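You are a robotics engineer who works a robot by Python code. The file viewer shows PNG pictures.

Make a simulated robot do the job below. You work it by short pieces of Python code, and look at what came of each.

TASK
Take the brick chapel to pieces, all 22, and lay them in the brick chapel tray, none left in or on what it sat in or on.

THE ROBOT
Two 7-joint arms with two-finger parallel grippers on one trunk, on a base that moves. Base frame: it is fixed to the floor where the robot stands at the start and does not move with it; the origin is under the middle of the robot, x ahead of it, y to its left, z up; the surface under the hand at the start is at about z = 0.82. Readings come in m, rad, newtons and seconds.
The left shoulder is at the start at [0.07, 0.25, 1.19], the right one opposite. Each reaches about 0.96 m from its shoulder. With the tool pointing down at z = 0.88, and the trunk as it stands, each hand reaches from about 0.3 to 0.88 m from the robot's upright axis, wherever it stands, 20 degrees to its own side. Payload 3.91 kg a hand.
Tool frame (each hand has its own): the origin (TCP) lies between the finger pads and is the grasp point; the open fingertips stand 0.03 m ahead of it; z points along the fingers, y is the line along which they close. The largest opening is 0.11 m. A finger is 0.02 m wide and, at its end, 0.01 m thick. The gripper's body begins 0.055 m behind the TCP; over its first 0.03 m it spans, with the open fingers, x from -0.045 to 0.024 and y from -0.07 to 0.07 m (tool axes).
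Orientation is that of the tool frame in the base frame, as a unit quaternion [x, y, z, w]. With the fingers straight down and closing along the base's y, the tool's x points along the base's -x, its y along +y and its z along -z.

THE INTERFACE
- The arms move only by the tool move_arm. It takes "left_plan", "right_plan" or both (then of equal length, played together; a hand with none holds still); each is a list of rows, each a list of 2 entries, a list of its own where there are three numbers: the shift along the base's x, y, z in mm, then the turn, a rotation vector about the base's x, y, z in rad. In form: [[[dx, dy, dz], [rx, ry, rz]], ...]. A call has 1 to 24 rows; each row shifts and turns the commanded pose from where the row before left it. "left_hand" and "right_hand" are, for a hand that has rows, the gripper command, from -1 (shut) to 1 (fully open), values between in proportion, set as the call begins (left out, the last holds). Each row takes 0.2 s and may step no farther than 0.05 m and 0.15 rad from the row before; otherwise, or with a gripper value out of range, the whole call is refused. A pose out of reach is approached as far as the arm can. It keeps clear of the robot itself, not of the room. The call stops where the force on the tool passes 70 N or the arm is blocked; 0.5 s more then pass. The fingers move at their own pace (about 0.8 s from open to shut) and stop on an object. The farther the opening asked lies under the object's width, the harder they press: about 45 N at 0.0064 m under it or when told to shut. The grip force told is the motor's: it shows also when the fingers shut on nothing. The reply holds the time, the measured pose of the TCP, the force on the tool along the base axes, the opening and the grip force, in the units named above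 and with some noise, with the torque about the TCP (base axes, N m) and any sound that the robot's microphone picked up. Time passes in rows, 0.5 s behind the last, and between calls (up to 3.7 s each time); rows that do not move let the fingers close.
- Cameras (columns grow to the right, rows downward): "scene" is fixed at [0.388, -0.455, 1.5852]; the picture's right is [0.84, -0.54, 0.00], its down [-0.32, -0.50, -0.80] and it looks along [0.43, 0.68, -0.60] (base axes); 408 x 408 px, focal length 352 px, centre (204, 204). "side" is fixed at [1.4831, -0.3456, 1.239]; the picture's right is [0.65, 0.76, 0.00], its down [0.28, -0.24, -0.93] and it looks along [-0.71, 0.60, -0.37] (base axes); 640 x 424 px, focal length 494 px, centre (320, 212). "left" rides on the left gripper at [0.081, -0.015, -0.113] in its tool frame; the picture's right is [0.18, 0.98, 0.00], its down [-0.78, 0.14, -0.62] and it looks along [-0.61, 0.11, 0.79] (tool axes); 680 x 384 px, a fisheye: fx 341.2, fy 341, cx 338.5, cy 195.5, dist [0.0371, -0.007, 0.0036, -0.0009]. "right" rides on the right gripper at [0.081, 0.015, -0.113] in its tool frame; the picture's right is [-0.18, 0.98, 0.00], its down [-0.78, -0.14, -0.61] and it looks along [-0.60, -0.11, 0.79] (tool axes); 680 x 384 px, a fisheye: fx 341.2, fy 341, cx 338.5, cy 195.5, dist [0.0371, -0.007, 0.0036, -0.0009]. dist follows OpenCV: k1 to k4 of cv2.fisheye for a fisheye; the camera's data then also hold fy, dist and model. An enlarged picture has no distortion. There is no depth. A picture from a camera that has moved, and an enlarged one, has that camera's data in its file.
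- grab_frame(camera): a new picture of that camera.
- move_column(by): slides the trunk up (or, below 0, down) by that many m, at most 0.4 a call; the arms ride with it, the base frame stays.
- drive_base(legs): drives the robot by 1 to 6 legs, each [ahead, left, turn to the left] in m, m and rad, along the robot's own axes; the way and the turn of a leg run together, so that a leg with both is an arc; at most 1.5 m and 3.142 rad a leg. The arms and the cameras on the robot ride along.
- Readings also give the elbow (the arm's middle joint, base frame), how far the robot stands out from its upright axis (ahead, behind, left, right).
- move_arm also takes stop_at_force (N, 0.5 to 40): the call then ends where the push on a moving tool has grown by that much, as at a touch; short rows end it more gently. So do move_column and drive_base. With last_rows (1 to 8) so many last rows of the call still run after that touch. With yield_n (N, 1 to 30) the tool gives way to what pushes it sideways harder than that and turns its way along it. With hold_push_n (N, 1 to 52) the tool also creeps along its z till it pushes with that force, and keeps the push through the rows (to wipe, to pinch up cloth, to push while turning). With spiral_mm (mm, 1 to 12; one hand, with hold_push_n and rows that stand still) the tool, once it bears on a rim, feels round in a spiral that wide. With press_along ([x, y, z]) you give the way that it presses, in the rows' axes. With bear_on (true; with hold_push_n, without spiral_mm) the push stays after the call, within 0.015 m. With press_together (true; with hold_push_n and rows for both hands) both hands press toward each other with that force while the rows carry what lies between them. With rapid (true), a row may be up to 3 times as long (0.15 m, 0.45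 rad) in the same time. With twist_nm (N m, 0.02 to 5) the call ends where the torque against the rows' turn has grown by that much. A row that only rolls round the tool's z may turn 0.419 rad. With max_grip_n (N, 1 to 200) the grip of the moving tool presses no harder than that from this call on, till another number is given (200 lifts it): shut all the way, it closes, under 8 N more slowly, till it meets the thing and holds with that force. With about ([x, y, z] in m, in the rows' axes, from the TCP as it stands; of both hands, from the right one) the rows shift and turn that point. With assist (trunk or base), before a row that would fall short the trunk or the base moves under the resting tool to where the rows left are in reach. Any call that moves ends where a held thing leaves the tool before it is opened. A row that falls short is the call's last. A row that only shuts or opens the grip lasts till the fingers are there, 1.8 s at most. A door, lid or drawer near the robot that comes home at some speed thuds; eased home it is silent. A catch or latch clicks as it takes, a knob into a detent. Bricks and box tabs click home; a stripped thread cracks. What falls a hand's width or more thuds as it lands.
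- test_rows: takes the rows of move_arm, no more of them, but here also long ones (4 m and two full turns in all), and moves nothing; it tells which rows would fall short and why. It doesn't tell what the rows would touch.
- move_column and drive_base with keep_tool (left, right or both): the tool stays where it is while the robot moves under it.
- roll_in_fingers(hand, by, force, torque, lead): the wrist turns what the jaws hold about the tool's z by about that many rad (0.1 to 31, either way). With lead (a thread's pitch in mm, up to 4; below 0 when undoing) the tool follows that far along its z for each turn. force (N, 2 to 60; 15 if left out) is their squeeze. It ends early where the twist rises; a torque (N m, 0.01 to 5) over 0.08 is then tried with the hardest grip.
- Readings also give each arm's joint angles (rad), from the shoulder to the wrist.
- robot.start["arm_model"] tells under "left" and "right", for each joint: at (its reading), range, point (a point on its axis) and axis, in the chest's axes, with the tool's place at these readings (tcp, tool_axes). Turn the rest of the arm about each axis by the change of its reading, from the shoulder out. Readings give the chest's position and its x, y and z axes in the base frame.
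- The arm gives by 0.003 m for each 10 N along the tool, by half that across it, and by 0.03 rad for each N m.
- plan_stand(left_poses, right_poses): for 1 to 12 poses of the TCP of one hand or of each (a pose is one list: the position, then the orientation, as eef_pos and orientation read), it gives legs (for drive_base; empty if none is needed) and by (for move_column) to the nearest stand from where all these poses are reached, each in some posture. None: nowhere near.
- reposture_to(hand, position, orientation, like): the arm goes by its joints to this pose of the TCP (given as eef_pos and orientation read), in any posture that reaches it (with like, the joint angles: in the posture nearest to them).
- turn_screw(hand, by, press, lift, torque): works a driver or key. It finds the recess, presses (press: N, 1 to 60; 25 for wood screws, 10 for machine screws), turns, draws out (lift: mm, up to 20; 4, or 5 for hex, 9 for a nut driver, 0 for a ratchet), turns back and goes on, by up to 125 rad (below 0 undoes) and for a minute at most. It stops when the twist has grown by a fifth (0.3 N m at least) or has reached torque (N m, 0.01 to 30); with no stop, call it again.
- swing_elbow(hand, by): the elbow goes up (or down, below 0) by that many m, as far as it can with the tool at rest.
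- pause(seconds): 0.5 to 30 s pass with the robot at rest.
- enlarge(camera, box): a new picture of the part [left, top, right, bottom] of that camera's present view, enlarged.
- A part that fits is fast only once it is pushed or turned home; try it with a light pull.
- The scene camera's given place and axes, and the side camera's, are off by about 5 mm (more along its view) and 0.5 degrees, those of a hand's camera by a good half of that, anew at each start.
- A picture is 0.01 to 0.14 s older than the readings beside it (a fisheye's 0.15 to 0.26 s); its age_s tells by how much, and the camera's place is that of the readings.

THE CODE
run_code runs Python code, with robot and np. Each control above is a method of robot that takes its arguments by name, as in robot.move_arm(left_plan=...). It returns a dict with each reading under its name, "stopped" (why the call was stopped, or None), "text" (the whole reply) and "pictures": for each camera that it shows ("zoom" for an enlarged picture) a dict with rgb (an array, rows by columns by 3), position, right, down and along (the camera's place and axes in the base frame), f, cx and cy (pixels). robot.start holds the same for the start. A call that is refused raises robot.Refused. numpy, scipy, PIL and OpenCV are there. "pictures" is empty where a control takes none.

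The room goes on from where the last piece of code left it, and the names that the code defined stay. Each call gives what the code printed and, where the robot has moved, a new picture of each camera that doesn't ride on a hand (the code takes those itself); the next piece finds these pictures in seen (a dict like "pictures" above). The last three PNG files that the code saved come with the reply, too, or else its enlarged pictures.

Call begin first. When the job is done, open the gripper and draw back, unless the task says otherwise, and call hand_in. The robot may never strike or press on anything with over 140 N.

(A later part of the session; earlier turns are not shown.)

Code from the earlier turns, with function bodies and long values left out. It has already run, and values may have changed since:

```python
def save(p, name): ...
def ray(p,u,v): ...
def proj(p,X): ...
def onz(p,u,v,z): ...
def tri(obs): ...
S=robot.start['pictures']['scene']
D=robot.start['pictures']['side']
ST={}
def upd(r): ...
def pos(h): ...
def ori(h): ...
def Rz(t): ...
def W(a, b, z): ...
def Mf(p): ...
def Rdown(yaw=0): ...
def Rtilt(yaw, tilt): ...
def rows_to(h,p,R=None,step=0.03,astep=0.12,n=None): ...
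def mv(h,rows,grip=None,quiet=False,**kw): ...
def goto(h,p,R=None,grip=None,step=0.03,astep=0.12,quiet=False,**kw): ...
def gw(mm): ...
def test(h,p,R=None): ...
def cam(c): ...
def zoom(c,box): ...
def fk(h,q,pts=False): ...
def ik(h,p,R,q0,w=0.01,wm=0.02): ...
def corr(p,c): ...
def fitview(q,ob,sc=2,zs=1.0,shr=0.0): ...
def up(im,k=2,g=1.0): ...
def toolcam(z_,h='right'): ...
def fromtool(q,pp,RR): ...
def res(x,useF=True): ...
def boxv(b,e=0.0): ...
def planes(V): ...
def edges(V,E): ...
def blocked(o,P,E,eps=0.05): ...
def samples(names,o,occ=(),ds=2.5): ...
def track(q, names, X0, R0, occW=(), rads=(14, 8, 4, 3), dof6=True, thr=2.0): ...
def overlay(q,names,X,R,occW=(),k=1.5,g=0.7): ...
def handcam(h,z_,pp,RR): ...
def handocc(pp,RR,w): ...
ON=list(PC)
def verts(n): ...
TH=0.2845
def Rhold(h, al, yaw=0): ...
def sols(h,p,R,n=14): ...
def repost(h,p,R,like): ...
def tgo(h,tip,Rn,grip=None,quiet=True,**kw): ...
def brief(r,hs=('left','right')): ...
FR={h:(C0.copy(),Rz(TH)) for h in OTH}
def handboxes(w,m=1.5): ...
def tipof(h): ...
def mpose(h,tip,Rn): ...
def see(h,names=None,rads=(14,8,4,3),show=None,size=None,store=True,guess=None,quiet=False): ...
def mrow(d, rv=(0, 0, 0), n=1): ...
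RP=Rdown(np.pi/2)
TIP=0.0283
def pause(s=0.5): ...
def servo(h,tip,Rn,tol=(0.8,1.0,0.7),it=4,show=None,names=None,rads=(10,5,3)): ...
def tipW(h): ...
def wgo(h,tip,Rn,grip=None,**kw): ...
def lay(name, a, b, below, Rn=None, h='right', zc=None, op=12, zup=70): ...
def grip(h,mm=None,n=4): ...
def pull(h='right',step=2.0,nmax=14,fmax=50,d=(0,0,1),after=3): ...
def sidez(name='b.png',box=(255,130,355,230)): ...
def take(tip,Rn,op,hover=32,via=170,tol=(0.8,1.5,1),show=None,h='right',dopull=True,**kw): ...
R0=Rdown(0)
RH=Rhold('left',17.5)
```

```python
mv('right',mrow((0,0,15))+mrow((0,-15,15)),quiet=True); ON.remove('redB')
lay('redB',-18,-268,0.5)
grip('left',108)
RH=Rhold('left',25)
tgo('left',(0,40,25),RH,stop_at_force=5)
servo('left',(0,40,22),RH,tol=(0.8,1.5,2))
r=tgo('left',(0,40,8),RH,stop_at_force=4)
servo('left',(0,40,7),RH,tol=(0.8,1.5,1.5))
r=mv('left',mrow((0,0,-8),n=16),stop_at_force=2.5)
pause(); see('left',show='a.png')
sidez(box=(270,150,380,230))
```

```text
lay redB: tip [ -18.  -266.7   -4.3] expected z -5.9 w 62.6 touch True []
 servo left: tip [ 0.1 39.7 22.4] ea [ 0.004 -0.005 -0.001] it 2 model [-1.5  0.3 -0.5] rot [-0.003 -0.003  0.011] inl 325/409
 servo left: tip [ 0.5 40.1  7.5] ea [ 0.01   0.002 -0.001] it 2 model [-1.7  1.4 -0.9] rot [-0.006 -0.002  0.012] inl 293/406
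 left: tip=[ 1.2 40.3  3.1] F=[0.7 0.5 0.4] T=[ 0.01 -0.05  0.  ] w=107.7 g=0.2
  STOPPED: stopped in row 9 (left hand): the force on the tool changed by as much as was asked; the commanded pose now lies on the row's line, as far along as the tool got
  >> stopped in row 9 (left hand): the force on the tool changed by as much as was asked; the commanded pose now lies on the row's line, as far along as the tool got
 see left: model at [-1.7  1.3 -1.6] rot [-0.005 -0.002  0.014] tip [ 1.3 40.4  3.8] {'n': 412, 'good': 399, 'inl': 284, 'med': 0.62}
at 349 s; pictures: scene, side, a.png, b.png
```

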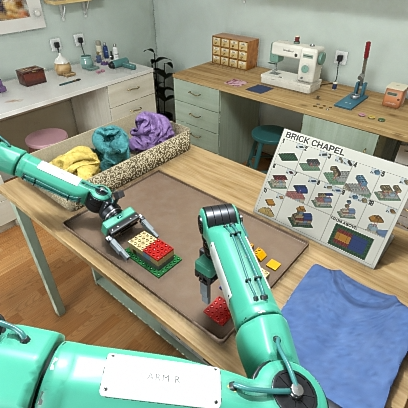

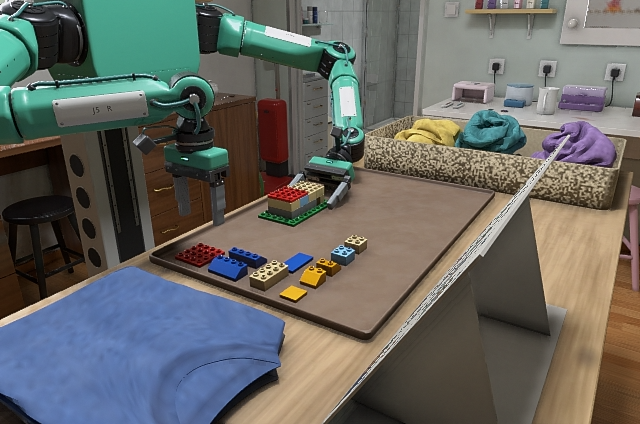

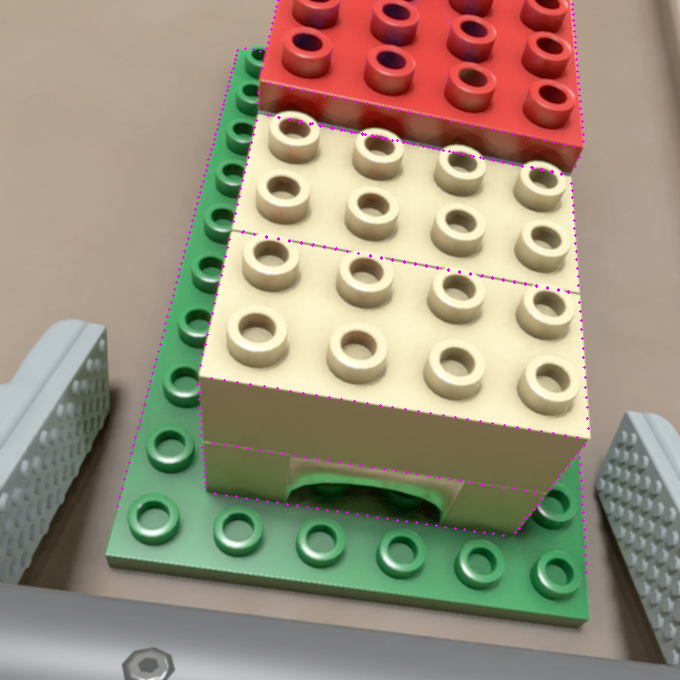

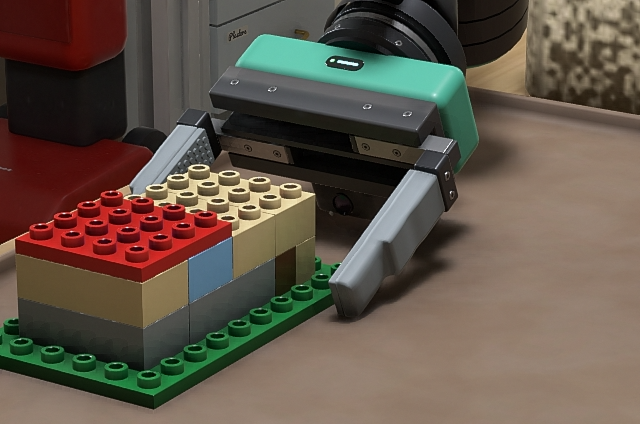

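```python
grip('left')
wgo('right',(-10,-200,100),RP)
take((0,47,23),RP,76,tol=(0.8,1.5,0.8),show='a.png',dopull=False)
ok=pull(step=2.5,fmax=35)
sidez(box=(270,150,380,230))
```

```text
left: tip=[ 2.1 39.5  4. ] F=[0.8 1.2 2.9] T=[ 0.12  0.08 -0.04] w=94.6 g=44.8
 servo right: tip [ 1.1 46.  55.1] ea [ 0.006  0.001 -0.002] it 1 model [ 0.1  0.9 -0.3] rot [ 0.009 -0.007  0.003] inl 216/220
 servo right: tip [ 0.8 46.7 23.1] ea [ 0.001  0.002 -0.003] it 1 model [-1.   1.3  0.4] rot [ 0.008 -0.004  0.002] inl 199/201
 right: tip=[ 0.6 46.9 23.2] F=[-2.2  1.1  0.5] T=[ 0.14 -0.01  0.01] w=62.6 g=44.9
 pull forces [4.2, 7.0, 10.1, 13.0, 13.8]
 left: tip=[ 3.  38.2  9.5] F=[-0.4 -3.6 12.2] T=[-0.18 -0.    0.05] w=94.6 g=44.9
 right: tip=[ 1.9 44.8 28.7] F=[ -0.9   4.2 -13.8] T=[ 0.17  0.   -0.08] w=62.6 g=45.0
  >> heard: pop, pop
 right: tip=[ 1.6 45.  41.2] F=[ 0.3  3.8 -0.4] T=[ 0.16 -0.02 -0.05] w=62.6 g=44.9
  >> heard: pop, click
at 364 s; pictures: scene, side, a.png, b.png
```

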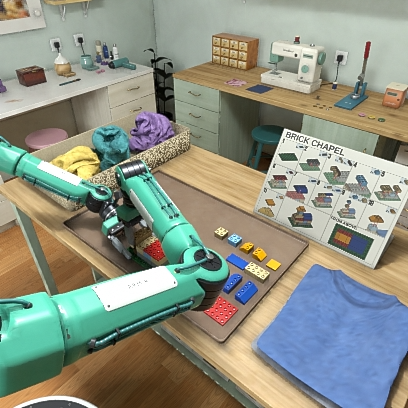

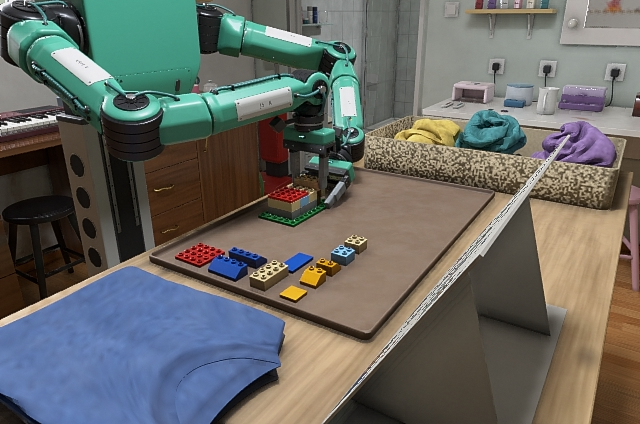

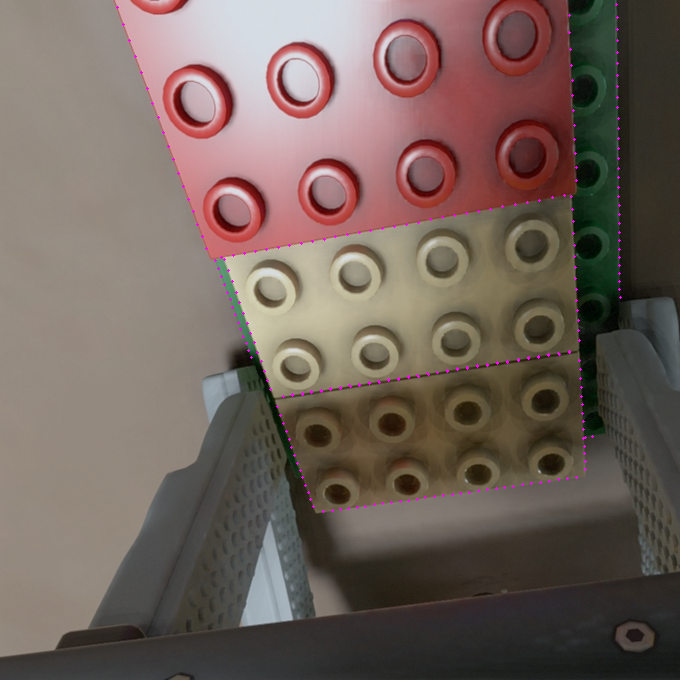

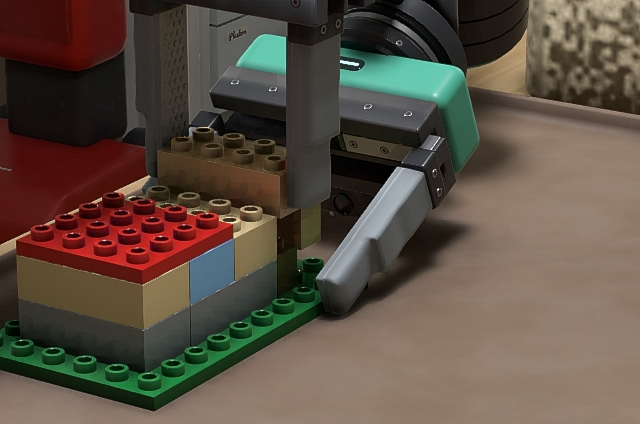

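```python
r=mv('right',mrow((0,3,3))+mrow((0,0,12),n=3))
r=mv('right',mrow((0,-4,14),n=2))
pause()
save(zoom('left',[230,0,490,260]),'a.png')
sidez(box=(270,150,380,230))
```

```text
right: tip=[ 0.9 44.7 54.9] F=[-0.4 -0.1  0. ] T=[-0.03  0.01  0.02] w=62.6 g=45.3
 right: tip=[ 2.4 42.6 69.7] F=[0.8 1.  0. ] T=[ 0.02  0.02 -0.01] w=62.6 g=45.0
at 366 s; pictures: scene, side, a.png, b.png
```

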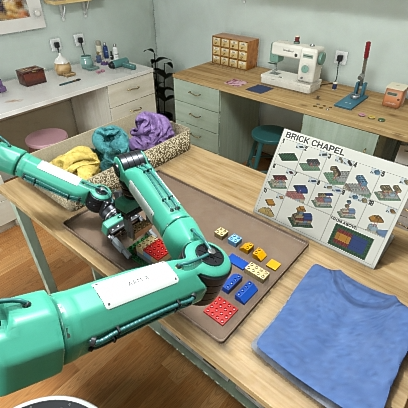

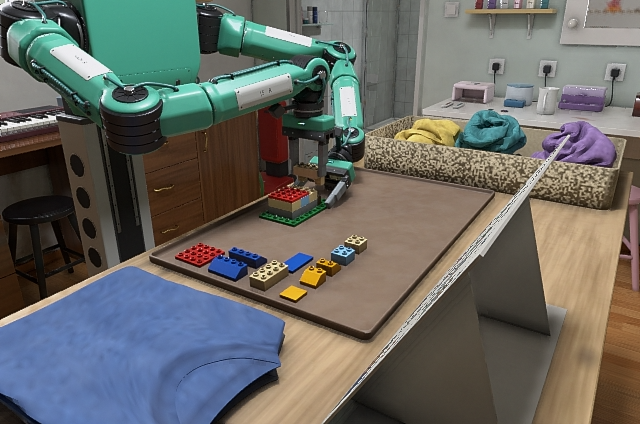

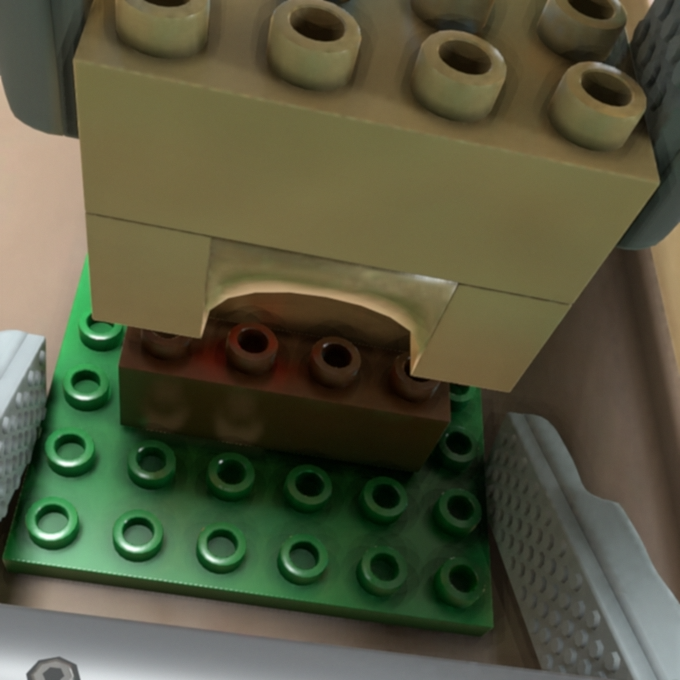

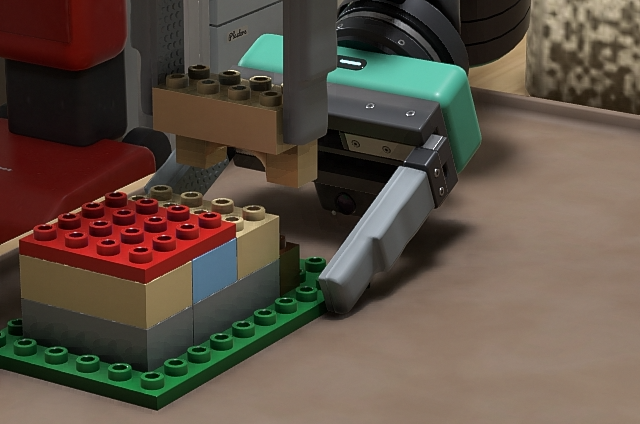

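```python
ON.remove('tanC'); ON.remove('arch')
mv('right',mrow((0,0,20),n=2),quiet=True)
grip('left',108)
mv('left',mrow((0,10,12))+mrow((0,30,15),n=2),quiet=True)
pause()
FRm=dict(FR)
def stackframe(tip_in_stack):  # pose of what the right hand holds, as the model frame it came from
    R=ori('right')*RP.inv()*Rz(TH); return (pos('right')+ori('right').apply([0,0,TIP])-R.apply(np.array(tip_in_stack)/1000),R)
FR['left']=stackframe((0,46.9,23.2))
RH0=Rhold('left',0)
tgo('left',(0,85,7),RH0,gw(82))
pause(); see('left',names=['tanC','arch'],rads=(20,12,6,3),show='a.png')
```

```text
see left: model at [ 7.5  2.1 67.5] rot [ 0.03  -0.052  0.097] tip [ 1.8 75.7 15. ] {'n': 164, 'good': 120, 'inl': 79, 'med': 0.41}
at 372 s; hardest press of base, trunk or arm so far: 56 N; pictures: scene, side, a.png
```

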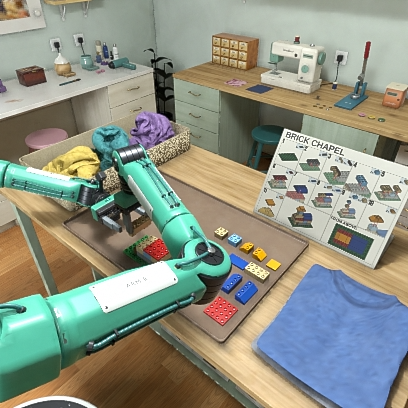

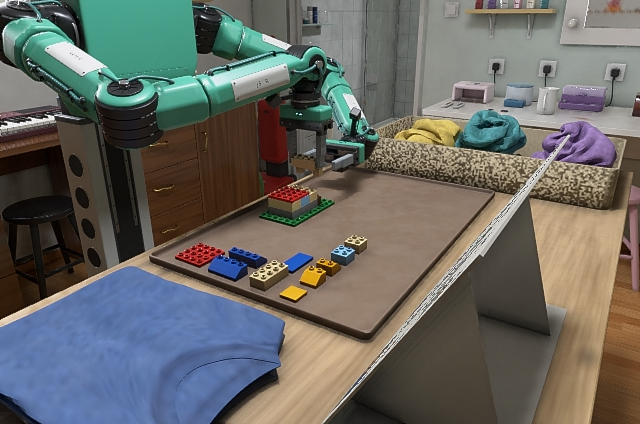

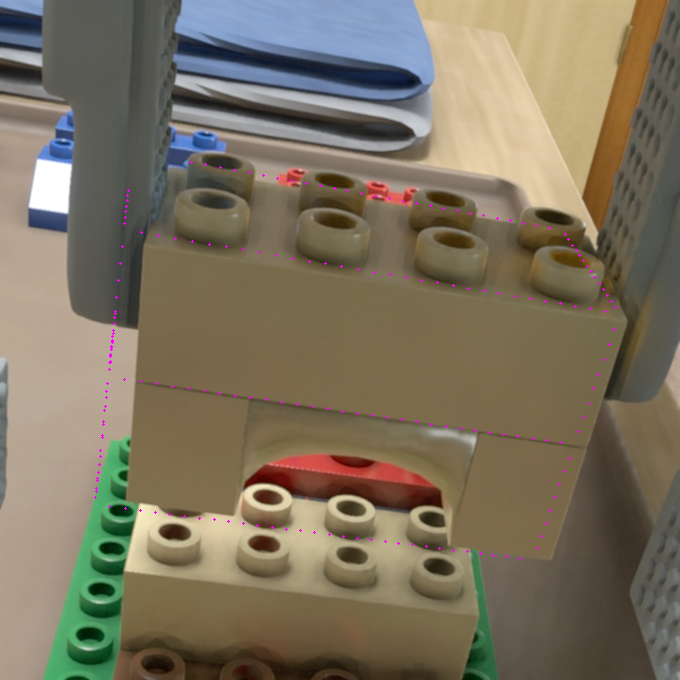

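```python
print(ST['text'])
print(ST['left_joint angles'],Mf(ST['left_elbow']).round(0),[Mf(x).round(0) for x in fk('left',ST['left_joint angles'],True)[2]])
s1=cam('scene'); d1=cam('side')
A=np.hstack([S['rgb'][100:260,0:210],s1['rgb'][100:260,0:210]]); B=np.vstack([D['rgb'][70:230,300:640],d1['rgb'][70:230,300:640]])
up(A,3).save('a.png'); up(B,3).save('b.png')
save(zoom('scene',[0,130,130,260]),'c.png')
```

```text
time_s: 372.2
left_eef_pos: [0.6362, 0.3825, 0.9173]
left_orientation: [0.563, -0.432, 0.569, 0.417]
left_contact_force: [-0.9, 0.5, 0.4]
left_mean force: [0.13, 0.38, 0.37]
left_wrist_torque: [-0.03, 0.01, 0.01]
left_grip_width: 0.0825
left_gripper_force: 0.0
left_joint angles: [1.031, 0.815, -1.518, 1.534, -0.052, 0.857, -2.056]
left_elbow: [0.2699, 0.7103, 1.0497]
right_eef_pos: [0.6514, 0.319, 0.9534]
right_orientation: [0.8, -0.6, -0.002, -0.002]
right_contact_force: [0.2, -0.3, -0.7]
right_mean force: [-0.01, -0.36, -0.2]
right_wrist_torque: [0.0, -0.01, 0.02]
right_grip_width: 0.0626
right_gripper_force: 45.3
right_joint angles: [1.262, 0.171, -1.309, 1.517, 1.251, -1.751, -0.288]
right_elbow: [0.6297, -0.0462, 1.0793]
the left forearm leant on something, up to 54 N
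trunk travel left (down, up): [-0.632, 0.308]
robot x, y, heading: [0.1149, 0.1137, 0.294]
stands out: [0.637, 0.29, 0.599, 0.375]
chest position: [0.1149, 0.1107, 1.1974]
chest axes: [[0.9581, 0.2865, 0.0022], [-0.2865, 0.9581, 0.0036], [-0.001, -0.004, 1.0]]
hardest press of base, trunk or arm so far: 56 N
[1.031, 0.815, -1.518, 1.534, -0.052, 0.857, -2.056] [-258.  523.  217.] [array([-511.,  164.,  366.]), array([-511.,  239.,  367.]), array([-441.,  327.,  325.]), array([-264.,  519.,  222.]), array([-172.,  457.,  175.]), array([ -2., 293.,  90.]), array([ -2., 238.,  89.])]
at 372 s; hardest press of base, trunk or arm so far: 56 N; pictures: a.png, b.png, c.png
```

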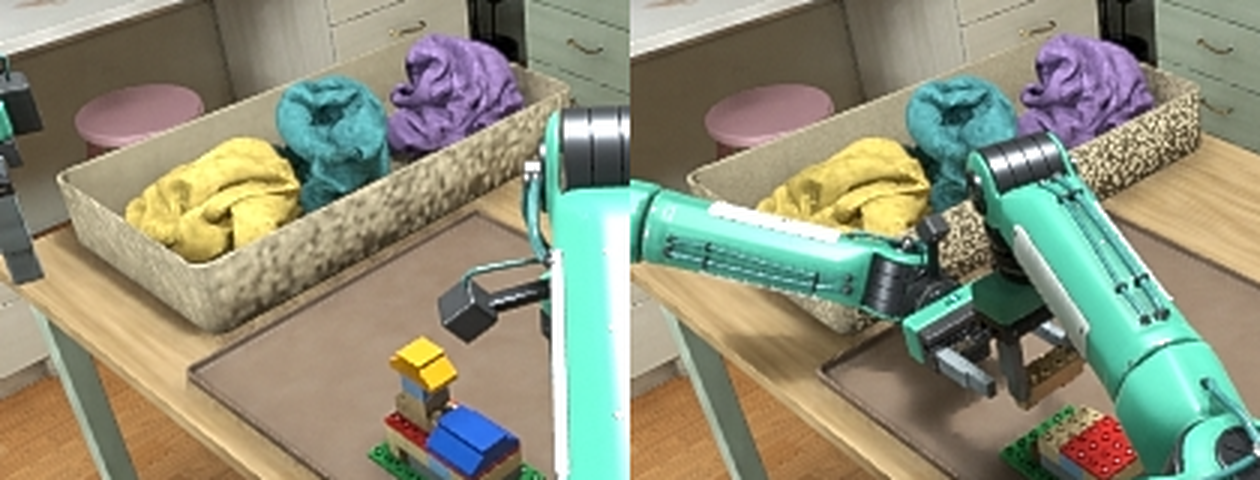

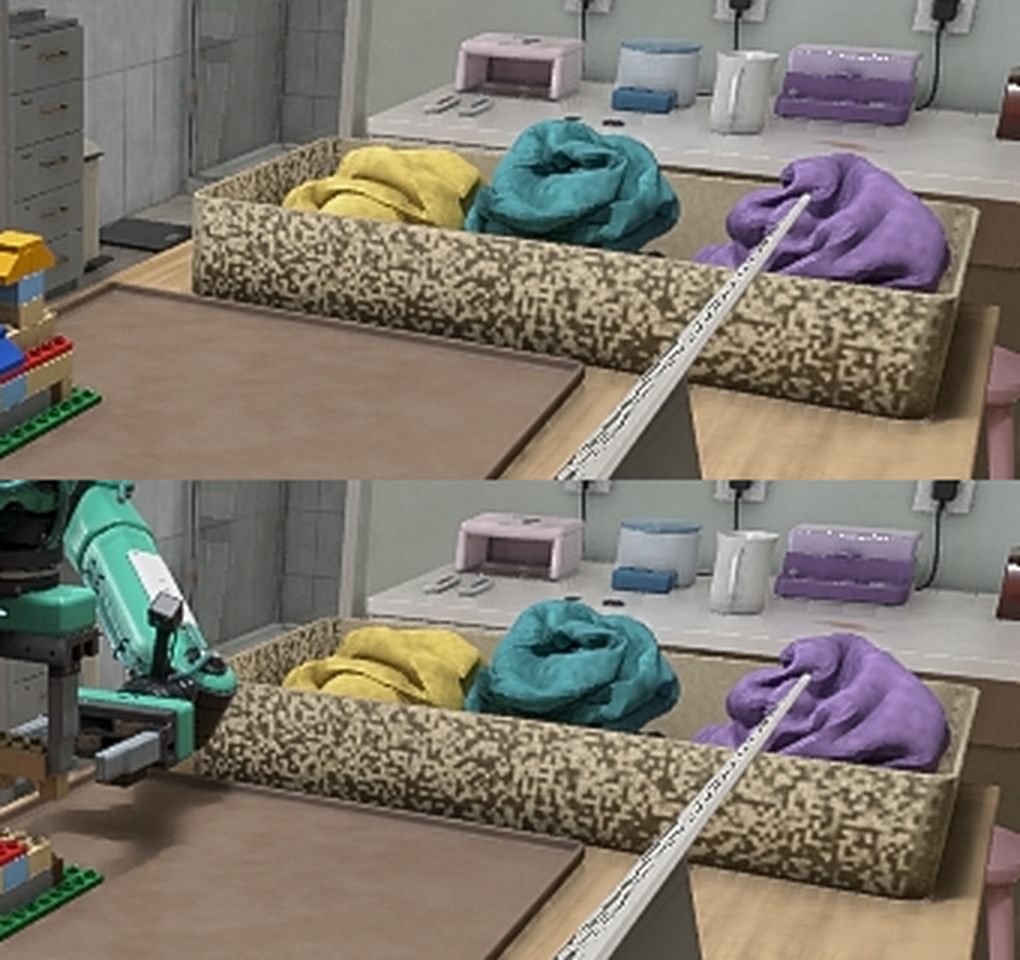

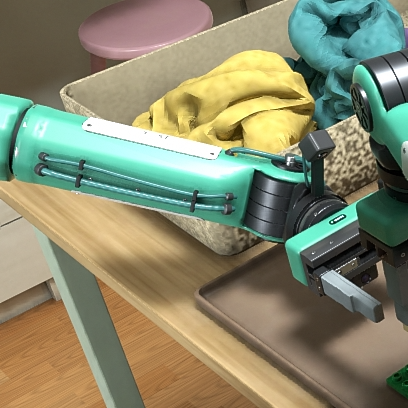

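```python
r=mv('left',mrow((-8,-8,32),n=2))
def mv(h,rows,grip=None,quiet=False,**kw):
    a={h+'_plan':rows}
    if grip is not None: a[h+'_hand']=float(grip)
    r=upd(robot.move_arm(**a,**kw))
    if not quiet: brief(r,(h,))
    if 'leant' in r['text']: print(r['text']); raise RuntimeError('arm contact')
    return r
r=pause(); print(r['text'])
def basket_clear(q=None):
    P=[Mf(x) for x in fk('left',ST['left_joint angles'] if q is None else q,True)[2]]
    pts=np.linspace(P[3],P[5],30); lo=np.array([-45,365,-10]); hi=np.array([600,700,105])
    return np.linalg.norm(pts-np.clip(pts,lo,hi),axis=1).min().round(0)
print('at contact',basket_clear([1.031, 0.815, -1.518, 1.534, -0.052, 0.857, -2.056]),'now',basket_clear(),'earlier low hold',basket_clear([1.143, 0.686, -1.695, 1.578, -0.157, 0.581, -1.948]))
```

```text
left: tip=[-4.2 71.7 39.1] F=[ 0.1  0.4 -0.4] T=[ 0.01  0.01 -0.03] w=82.5 g=0.1
  >> the left forearm leant on something, up to 54 N
  >> hardest press of base, trunk or arm so far: 56 N
time_s: 373.8
left_eef_pos: [0.6309, 0.3752, 0.941]
left_orientation: [0.569, -0.425, 0.564, 0.421]
left_contact_force: [0.3, 0.2, -0.4]
left_mean force: [0.09, 0.05, -0.16]
left_wrist_torque: [-0.02, -0.02, -0.01]
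left_grip_width: 0.0825
left_gripper_force: 0.2
left_joint angles: [1.061, 0.852, -1.517, 1.637, -0.065, 0.785, -1.998]
left_elbow: [0.261, 0.7201, 1.0641]
right_eef_pos: [0.6547, 0.3225, 0.9508]
right_orientation: [0.8, -0.6, -0.002, 0.0]
right_contact_force: [0.3, -0.3, -0.2]
right_mean force: [0.44, -0.04, -0.35]
right_wrist_torque: [0.0, 0.02, 0.01]
right_grip_width: 0.0626
right_gripper_force: 44.9
right_joint angles: [1.264, 0.175, -1.307, 1.531, 1.251, -1.754, -0.278]
right_elbow: [0.631, -0.0438, 1.0783]
trunk travel left (down, up): [-0.632, 0.308]
robot x, y, heading: [0.1149, 0.1138, 0.294]
stands out: [0.632, 0.29, 0.614, 0.371]
chest position: [0.1201, 0.1168, 1.1955]
chest axes: [[0.9581, 0.2865, -0.0043], [-0.2865, 0.9581, -0.0012], [0.0038, 0.0024, 1.0]]
hardest press of base, trunk or arm so far: 56 N
at contact 23.0 now 44.0 earlier low hold 73.0
at 374 s; hardest press of base, trunk or arm so far: 56 N; pictures: scene, side
```

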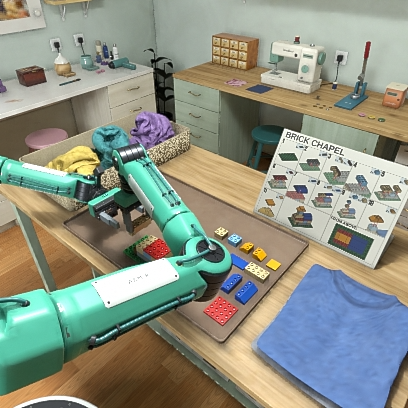

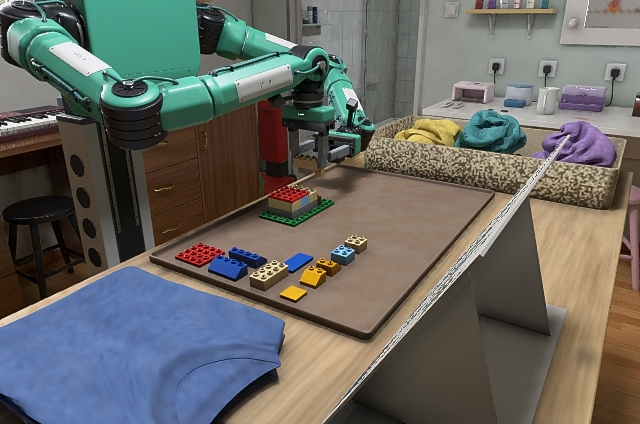

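```python
mv('right',mrow((0,-75,38),n=4),quiet=True); pause()
FR['left']=stackframe((0,46.9,23.2))
tgo('left',(0,85,7),RH0); pause(); print('clear',basket_clear())
FR['left']=stackframe((0,46.9,23.2))
see('left',names=['tanC','arch'],rads=(16,10,6,3),show='a.png',size=230)
```

```text
clear 73.0
 see left: model at [  3.3 -79.8 103.8] rot [ 0.01  -0.003  0.008] tip [ 0.8 83.8  7.7] {'n': 145, 'good': 131, 'inl': 106, 'med': 0.46}
at 377 s; hardest press of base, trunk or arm so far: 56 N; pictures: scene, side, a.png
```

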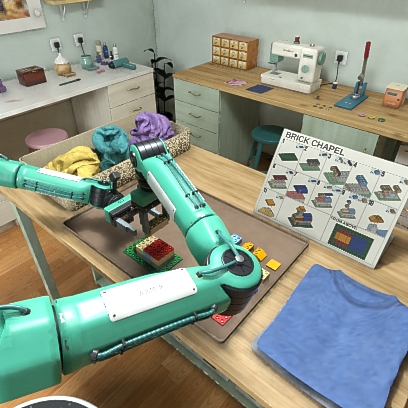

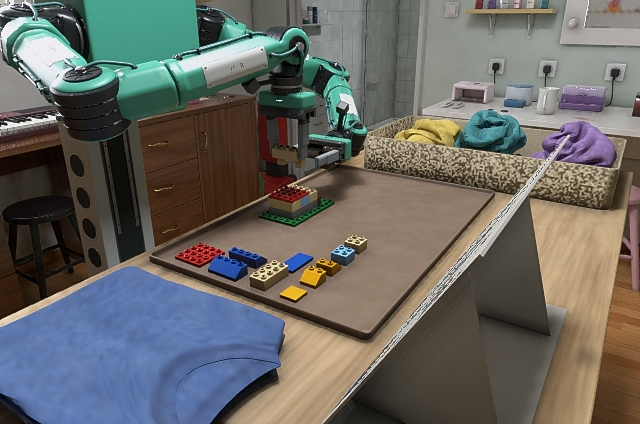

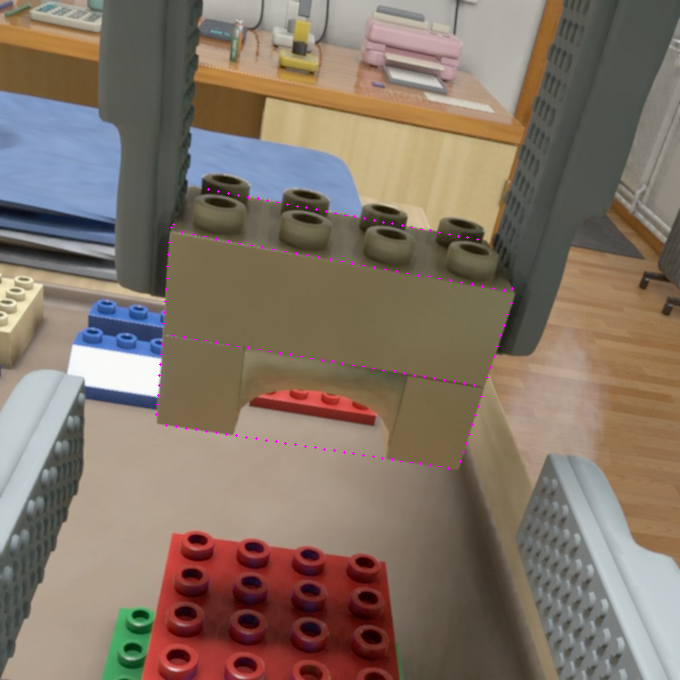

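```python
r=tgo('left',(0,43,6.5),RH0,stop_at_force=4)
servo('left',(0,43,6.5),RH0,names=['tanC','arch'],tol=(0.8,2,1.0),show='a.png')
grip('left'); tipL=tipof('left').copy()
ok=pull(step=2.0,fmax=25)
sidez(box=(260,120,370,200))
```

```text
servo left: tip [-0.5 42.8  7.1] ea [ 0.001  0.001 -0.002] it 1 model [  4.3 -77.6 103.9] rot [ 0.007 -0.005  0.005] inl 118/135
 left: tip=[-2.  42.3  7. ] F=[ 1.4 -0.7 -0.5] T=[0.07 0.01 0.02] w=63.0 g=45.4
  >> hardest press of base, trunk or arm so far: 56 N
 pull forces [3.1, 4.7, 7.4, 8.8]
 left: tip=[-2.6 42.9  9.7] F=[-2.7  1.   8.9] T=[-0.16 -0.06  0.01] w=63.0 g=44.9
 right: tip=[  3.4 -31.5 134.1] F=[ 3.  -1.1 -8.8] T=[-0.11 -0.06 -0.07] w=62.6 g=44.2
  >> heard: pop
  >> hardest press of base, trunk or arm so far: 56 N
 right: tip=[  1.6 -31.2 143.8] F=[-0.2  0.4 -0.7] T=[-0.01 -0.01 -0.01] w=62.6 g=44.6
  >> hardest press of base, trunk or arm so far: 56 N
at 386 s; hardest press of base, trunk or arm so far: 56 N; pictures: scene, side, a.png, b.png
```

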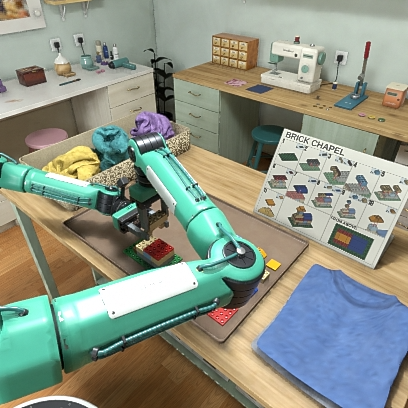

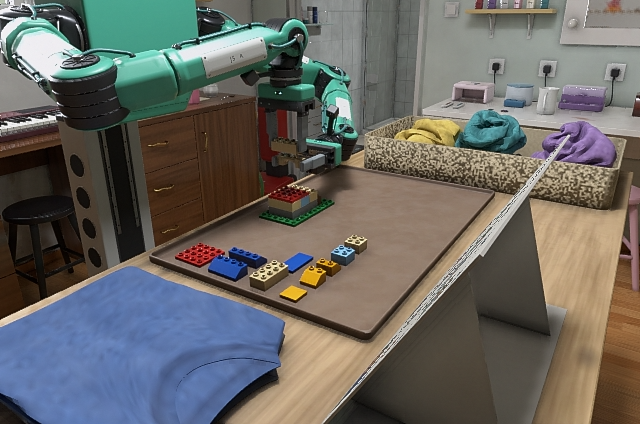

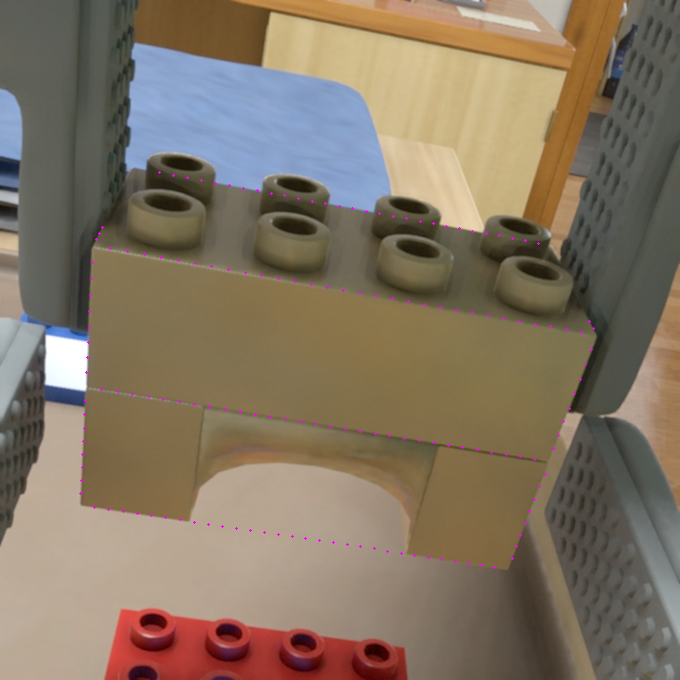

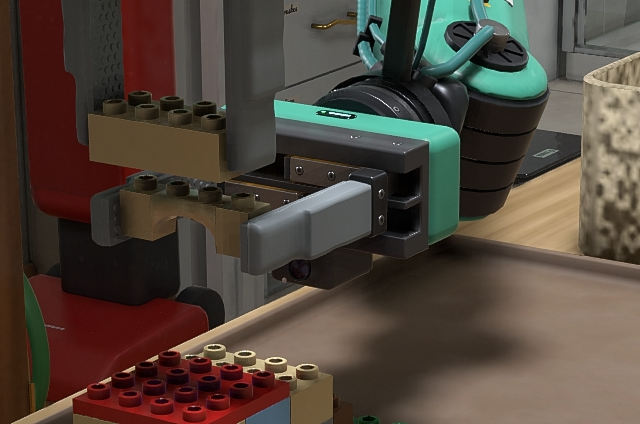

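```python
def brief(r,hs=('left','right')):
    for h in hs:
        f=Rz(-TH).apply(r[h+'_contact_force']); t=Rz(-TH).apply(r[h+'_wrist_torque'])
        print(f" {h}: tip={tipof(h).round(1)} F={f.round(1)} T={t.round(2)} w={r[h+'_grip_width']*1000:.1f} g={r[h+'_gripper_force']}")
    if r.get('stopped'): print('  STOPPED:',r['stopped'][:90])
    known=('time_s','left_','right_','trunk travel','robot x','stands out','chest ','left joints allow','right joints allow','stopped in row','hardest press of base, trunk or arm so far: 56 N')
    for l in r['text'].split('\n'):
        if not l.startswith(known) and l.strip(): print('  >>',l)
mv('right',mrow((0,-30,10),n=2),quiet=True)
lay('tanC',-18,-216,4.0)
wgo('right',(-10,-150,170),Rdown(0.8),gw(34))
FR['right']=FR['left']
tgo('right',(0,56,50),R0); pause()
see('right',names=['arch'],rads=(16,10,6,3),show='a.png',size=200)
```

```text
lay tanC: tip [ -20.3 -217.2   -1.1] expected z -2.4 w 62.6 touch True []
 see right: model at [  3.3 -79.7 108.1] rot [-0.027 -0.008 -0.   ] tip [-0.1 56.4 46.6] {'n': 82, 'good': 82, 'inl': 54, 'med': 0.4}
at 401 s; hardest press of base, trunk or arm so far: 56 N; pictures: scene, side, a.png
```

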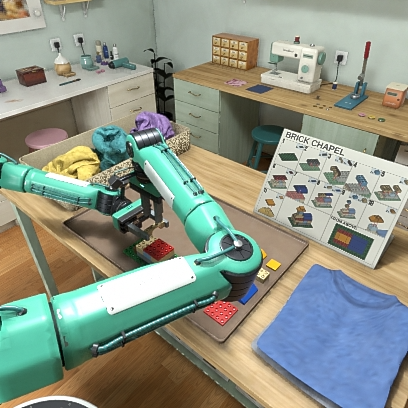

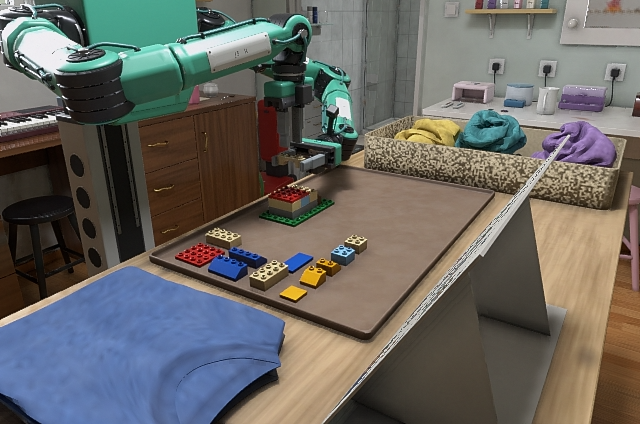

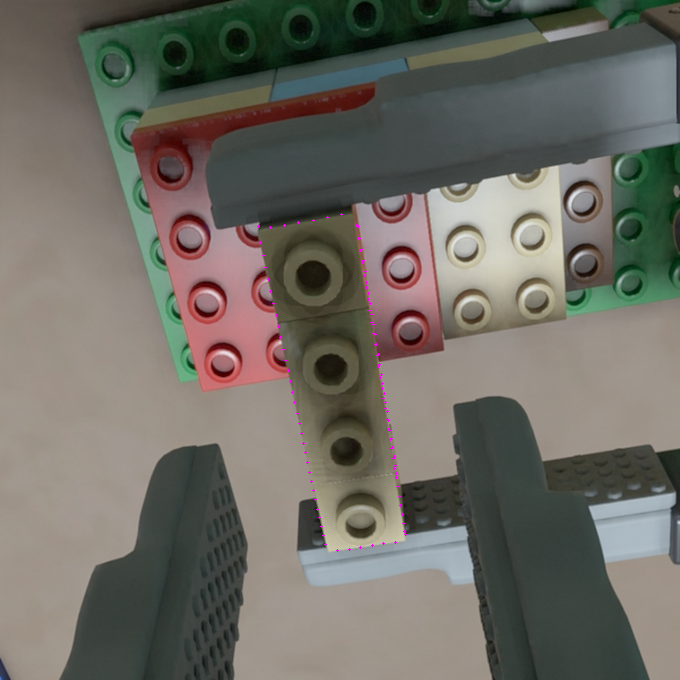

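```python
r=tgo('right',(0,56,6),R0,stop_at_force=4); pause()
t,inf=see('right',names=['arch'],rads=(10,6,3),size=200)
if abs(t[1]-56)>1: mv('right',mrow((0,56-t[1],0)),quiet=True)
r=grip('right')
assert 0.012<ST['right_grip_width']<0.018
grip('left',84)
r=mv('right',mrow((0,0,10))+mrow((0,0,25),n=2)+mrow((0,-40,0),n=2))
sidez(box=(260,120,370,200))
FR.update(FRm)
```

```text
see right: model at [ -0.5 -78.  112.1] rot [0.034 0.026 0.007] tip [ 5.8 56.5 -2.1] {'n': 83, 'good': 53, 'inl': 35, 'med': 0.7}
 right: tip=[ 5.7 56.6 -2.1] F=[-0.4 -1.   0.8] T=[-0.01 -0.02  0.02] w=14.6 g=44.9
 right: tip=[ 2.3 17.5 34.6] F=[ 0.1 -1.1  0.2] T=[-0.05  0.02 -0.01] w=14.6 g=45.1
at 407 s; hardest press of base, trunk or arm so far: 56 N; pictures: scene, side, b.png
```

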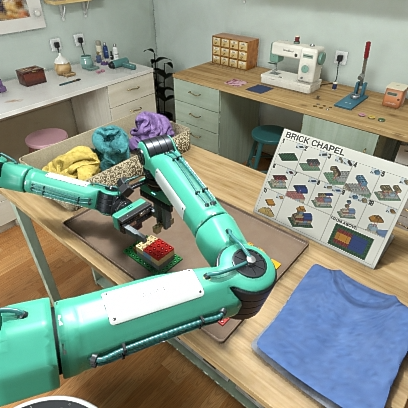

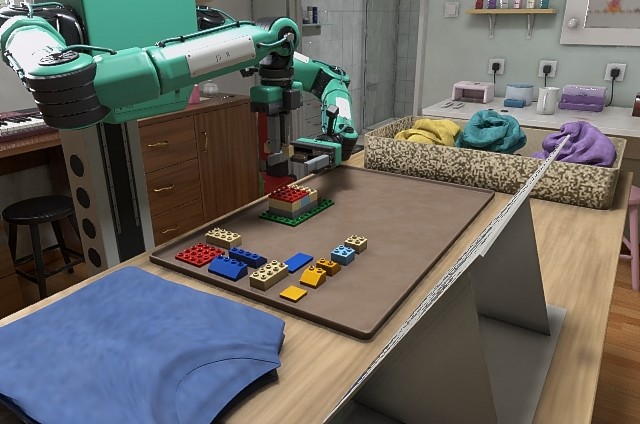

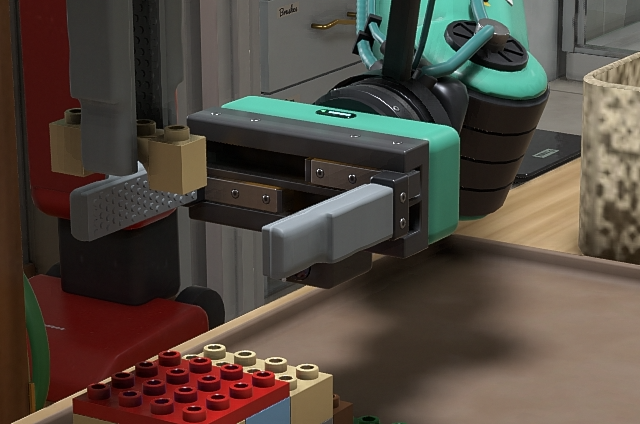

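```python
lay('arch',148,-126,5.0)
def clamp(b,al=25,first=None):
    RH=Rhold('left',al); zt=-6.4+10*np.cos(np.radians(al))
    if ST['left_grip_width']<0.105: grip('left',108)
    r=tgo('left',(0,b,zt+20),RH,stop_at_force=6)
    if r['stopped']: raise RuntimeError('stopped')
    servo('left',(0,b,zt+19),RH,tol=(1,2,3))
    r=tgo('left',(0,b,zt+5),RH,stop_at_force=4)
    if r['stopped']: raise RuntimeError('stopped')
    servo('left',(0,b,zt+5),RH,tol=(0.8,2,2))
    r=mv('left',mrow((0,0,-9),n=18),stop_at_force=2.5,quiet=True)
    pause(); t,_=see('left',rads=(6,3)); print('basket clear',basket_clear())
    if not r['stopped'] or abs(t[2]-zt)>2.5: raise RuntimeError('clamp')
    grip('left')
grip('left',108)
tgo('left',(0,20,90),Rhold('left',25)); tgo('left',(0,32,50),Rhold('left',25)); pause(); see('left'); print(basket_clear())
clamp(32)
wgo('right',(120,-110,100),RP)
pause(); sidez(box=(270,150,380,230))
```

```text
lay arch: tip [ 146.1 -126.    -0.4] expected z -1.4 w 14.6 touch True []
 see left: model at [ 1.3  0.7 -1.2] rot [-0.002 -0.003  0.008] tip [-2.  33.9 48.8] {'n': 437, 'good': 434, 'inl': 274, 'med': 0.53}
101.0
 servo left: tip [ 0.  32.1 22.3] ea [-0.002 -0.     0.001] it 2 model [ 0.9  0.2 -1.5] rot [ 0.003 -0.005  0.005] inl 280/441
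 servo left: tip [-0.8 33.5  7.6] ea [-0.002  0.001  0.002] it 0 model [ 1.3  1.5 -1.2] rot [ 0.004 -0.005  0.009] inl 302/383
 see left: model at [ 1.5  0.2 -2.1] rot [ 0.004 -0.004  0.005] tip [ 0.5 30.4  3.6] {'n': 412, 'good': 380, 'inl': 288, 'med': 0.35}
basket clear 73.0
 left: tip=[ 0.8 30.8  3.8] F=[-0.1  0.4 -0.7] T=[-0.03 -0.06  0.09] w=94.2 g=44.9
at 432 s; hardest press of base, trunk or arm so far: 56 N; pictures: scene, side, b.png
```

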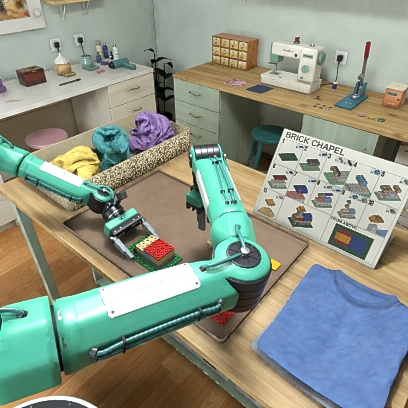

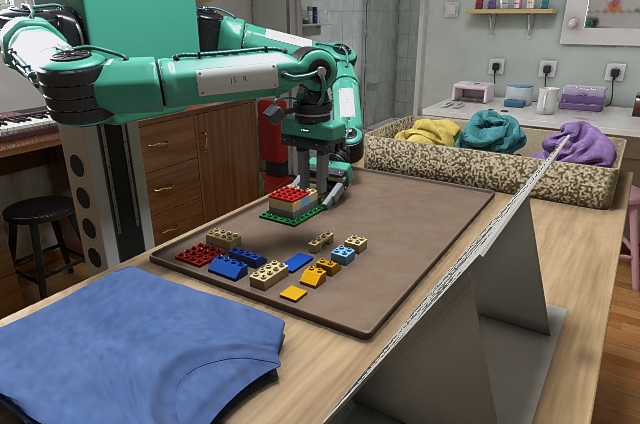

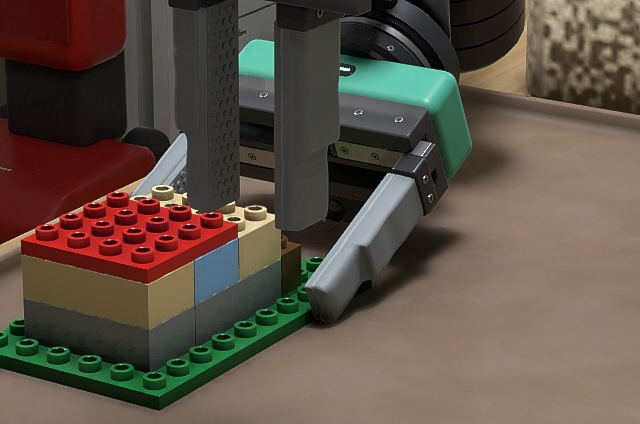

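```python
take((0,44.5,9),RP,72,hover=45,tol=(0.7,1.0,0.8),show='a.png',dopull=False)
ok=pull(step=2.0,fmax=25)
sidez(box=(270,150,380,230))
```

```text
servo right: tip [ 0.2 43.3 54.9] ea [ 0.003 -0.002 -0.002] it 1 model [-0.7  2.  -2.4] rot [ 0.014 -0.018  0.003] inl 101/176
 right: tip=[-0.9 45.2 28.1] F=[ 0.6 -0.4  0.2] T=[0.02 0.02 0.04] w=71.9 g=0.0
  STOPPED: stopped in row 2 (right hand): the force on the tool changed by as much as was asked (hand
Traceback (most recent call last):
  File "code45", line 2, in <module>
    take((0,44.5,9),RP,72,hover=45,tol=(0.7,1.0,0.8),show='a.png',dopull=False)
    ~~~~^^^^^^^^^^^^^^^^^^^^^^^^^^^^^^^^^^^^^^^^^^^^^^^^^^^^^^^^^^^^^^^^^^^^^^^
  File "code24", line 13, in take
    if r['stopped']: raise RuntimeError('stopped')
                     ^^^^^^^^^^^^^^^^^^^^^^^^^^^^^
RuntimeError: stopped
at 439 s; hardest press of base, trunk or arm so far: 56 N; pictures: scene, side, 587_zoom.png, 590_zoom.png
```

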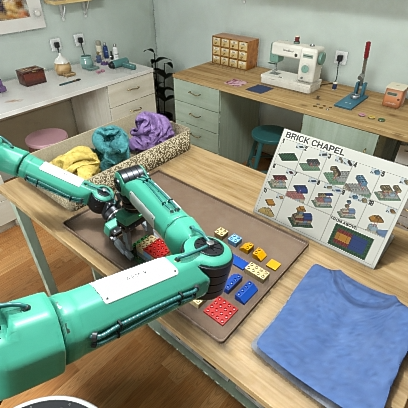

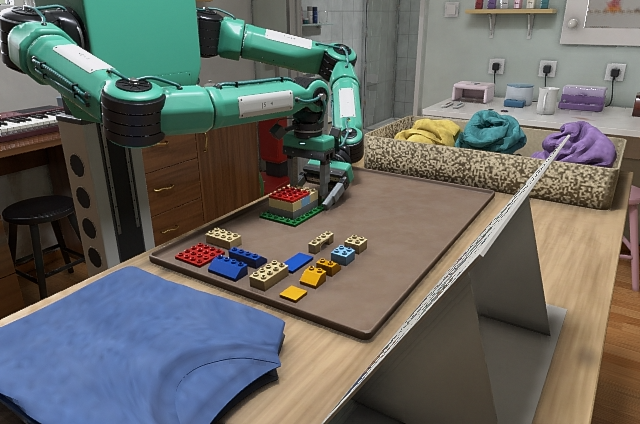

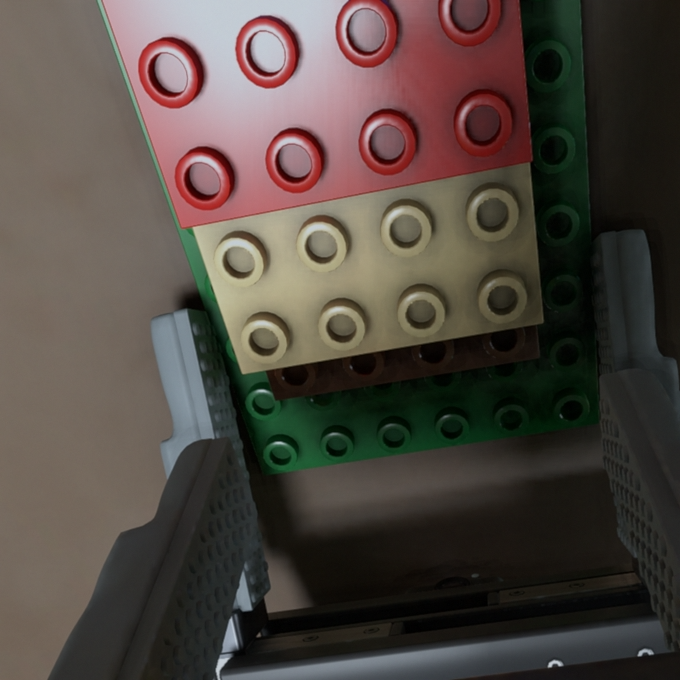

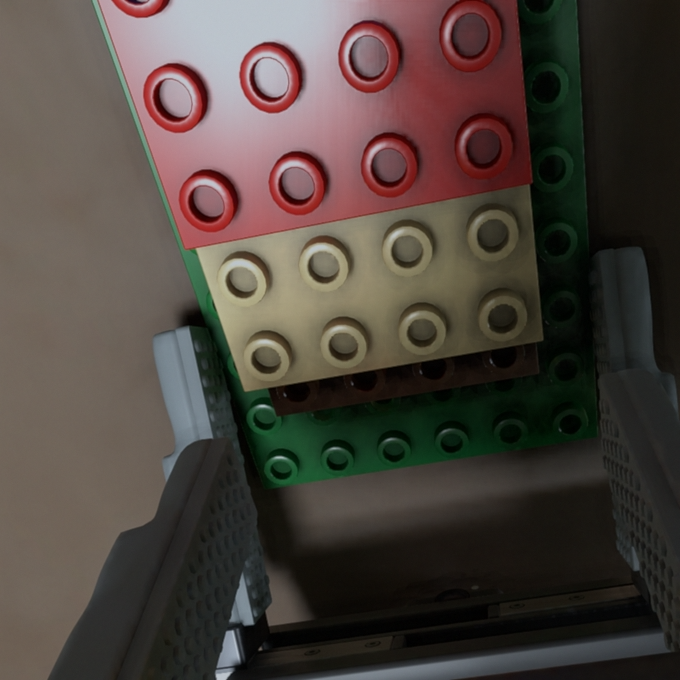

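```python
mv('right',mrow((0,0,4)),quiet=True)
grip('right',68)
servo('right',(0,44,32),RP,tol=(0.5,1.0,2))
save(zoom('left',[170,0,510,300]),'a.png')
r=tgo('right',(0,44,21),RP,stop_at_force=4)
servo('right',(0,44,21),RP,tol=(0.5,1.0,2))
r=tgo('right',(0,44,9),RP,stop_at_force=4)
pause(); see('right',rads=(6,3)); brief(ST)
sidez(box=(270,150,380,230))
```

```text
servo right: tip [ 0.5 43.9 33.3] ea [-0.002  0.001 -0.002] it 2 model [ 1.3  2.7 -4.1] rot [ 0.024 -0.046 -0.005] inl 105/163
 servo right: tip [-0.4 43.9 19.6] ea [-0.001 -0.002  0.004] it 2 model [ 1.1  2.3 -0. ] rot [ 0.006 -0.005  0.009] inl 149/179
 see right: model at [ 1.9  1.8 -0.1] rot [-0.022 -0.004  0.01 ] tip [-0.  41.8 10.2] {'n': 183, 'good': 168, 'inl': 131, 'med': 0.45}
 left: tip=[-0.8 31.9  5. ] F=[0.9 0.5 0.1] T=[ 0.05  0.07 -0.05] w=94.2 g=45.1
 right: tip=[-0.  41.8 10.2] F=[-0.2 -0.2  0.9] T=[ 0.   -0.02  0.01] w=68.2 g=0.1
at 448 s; hardest press of base, trunk or arm so far: 56 N; pictures: scene, side, a.png, b.png
```

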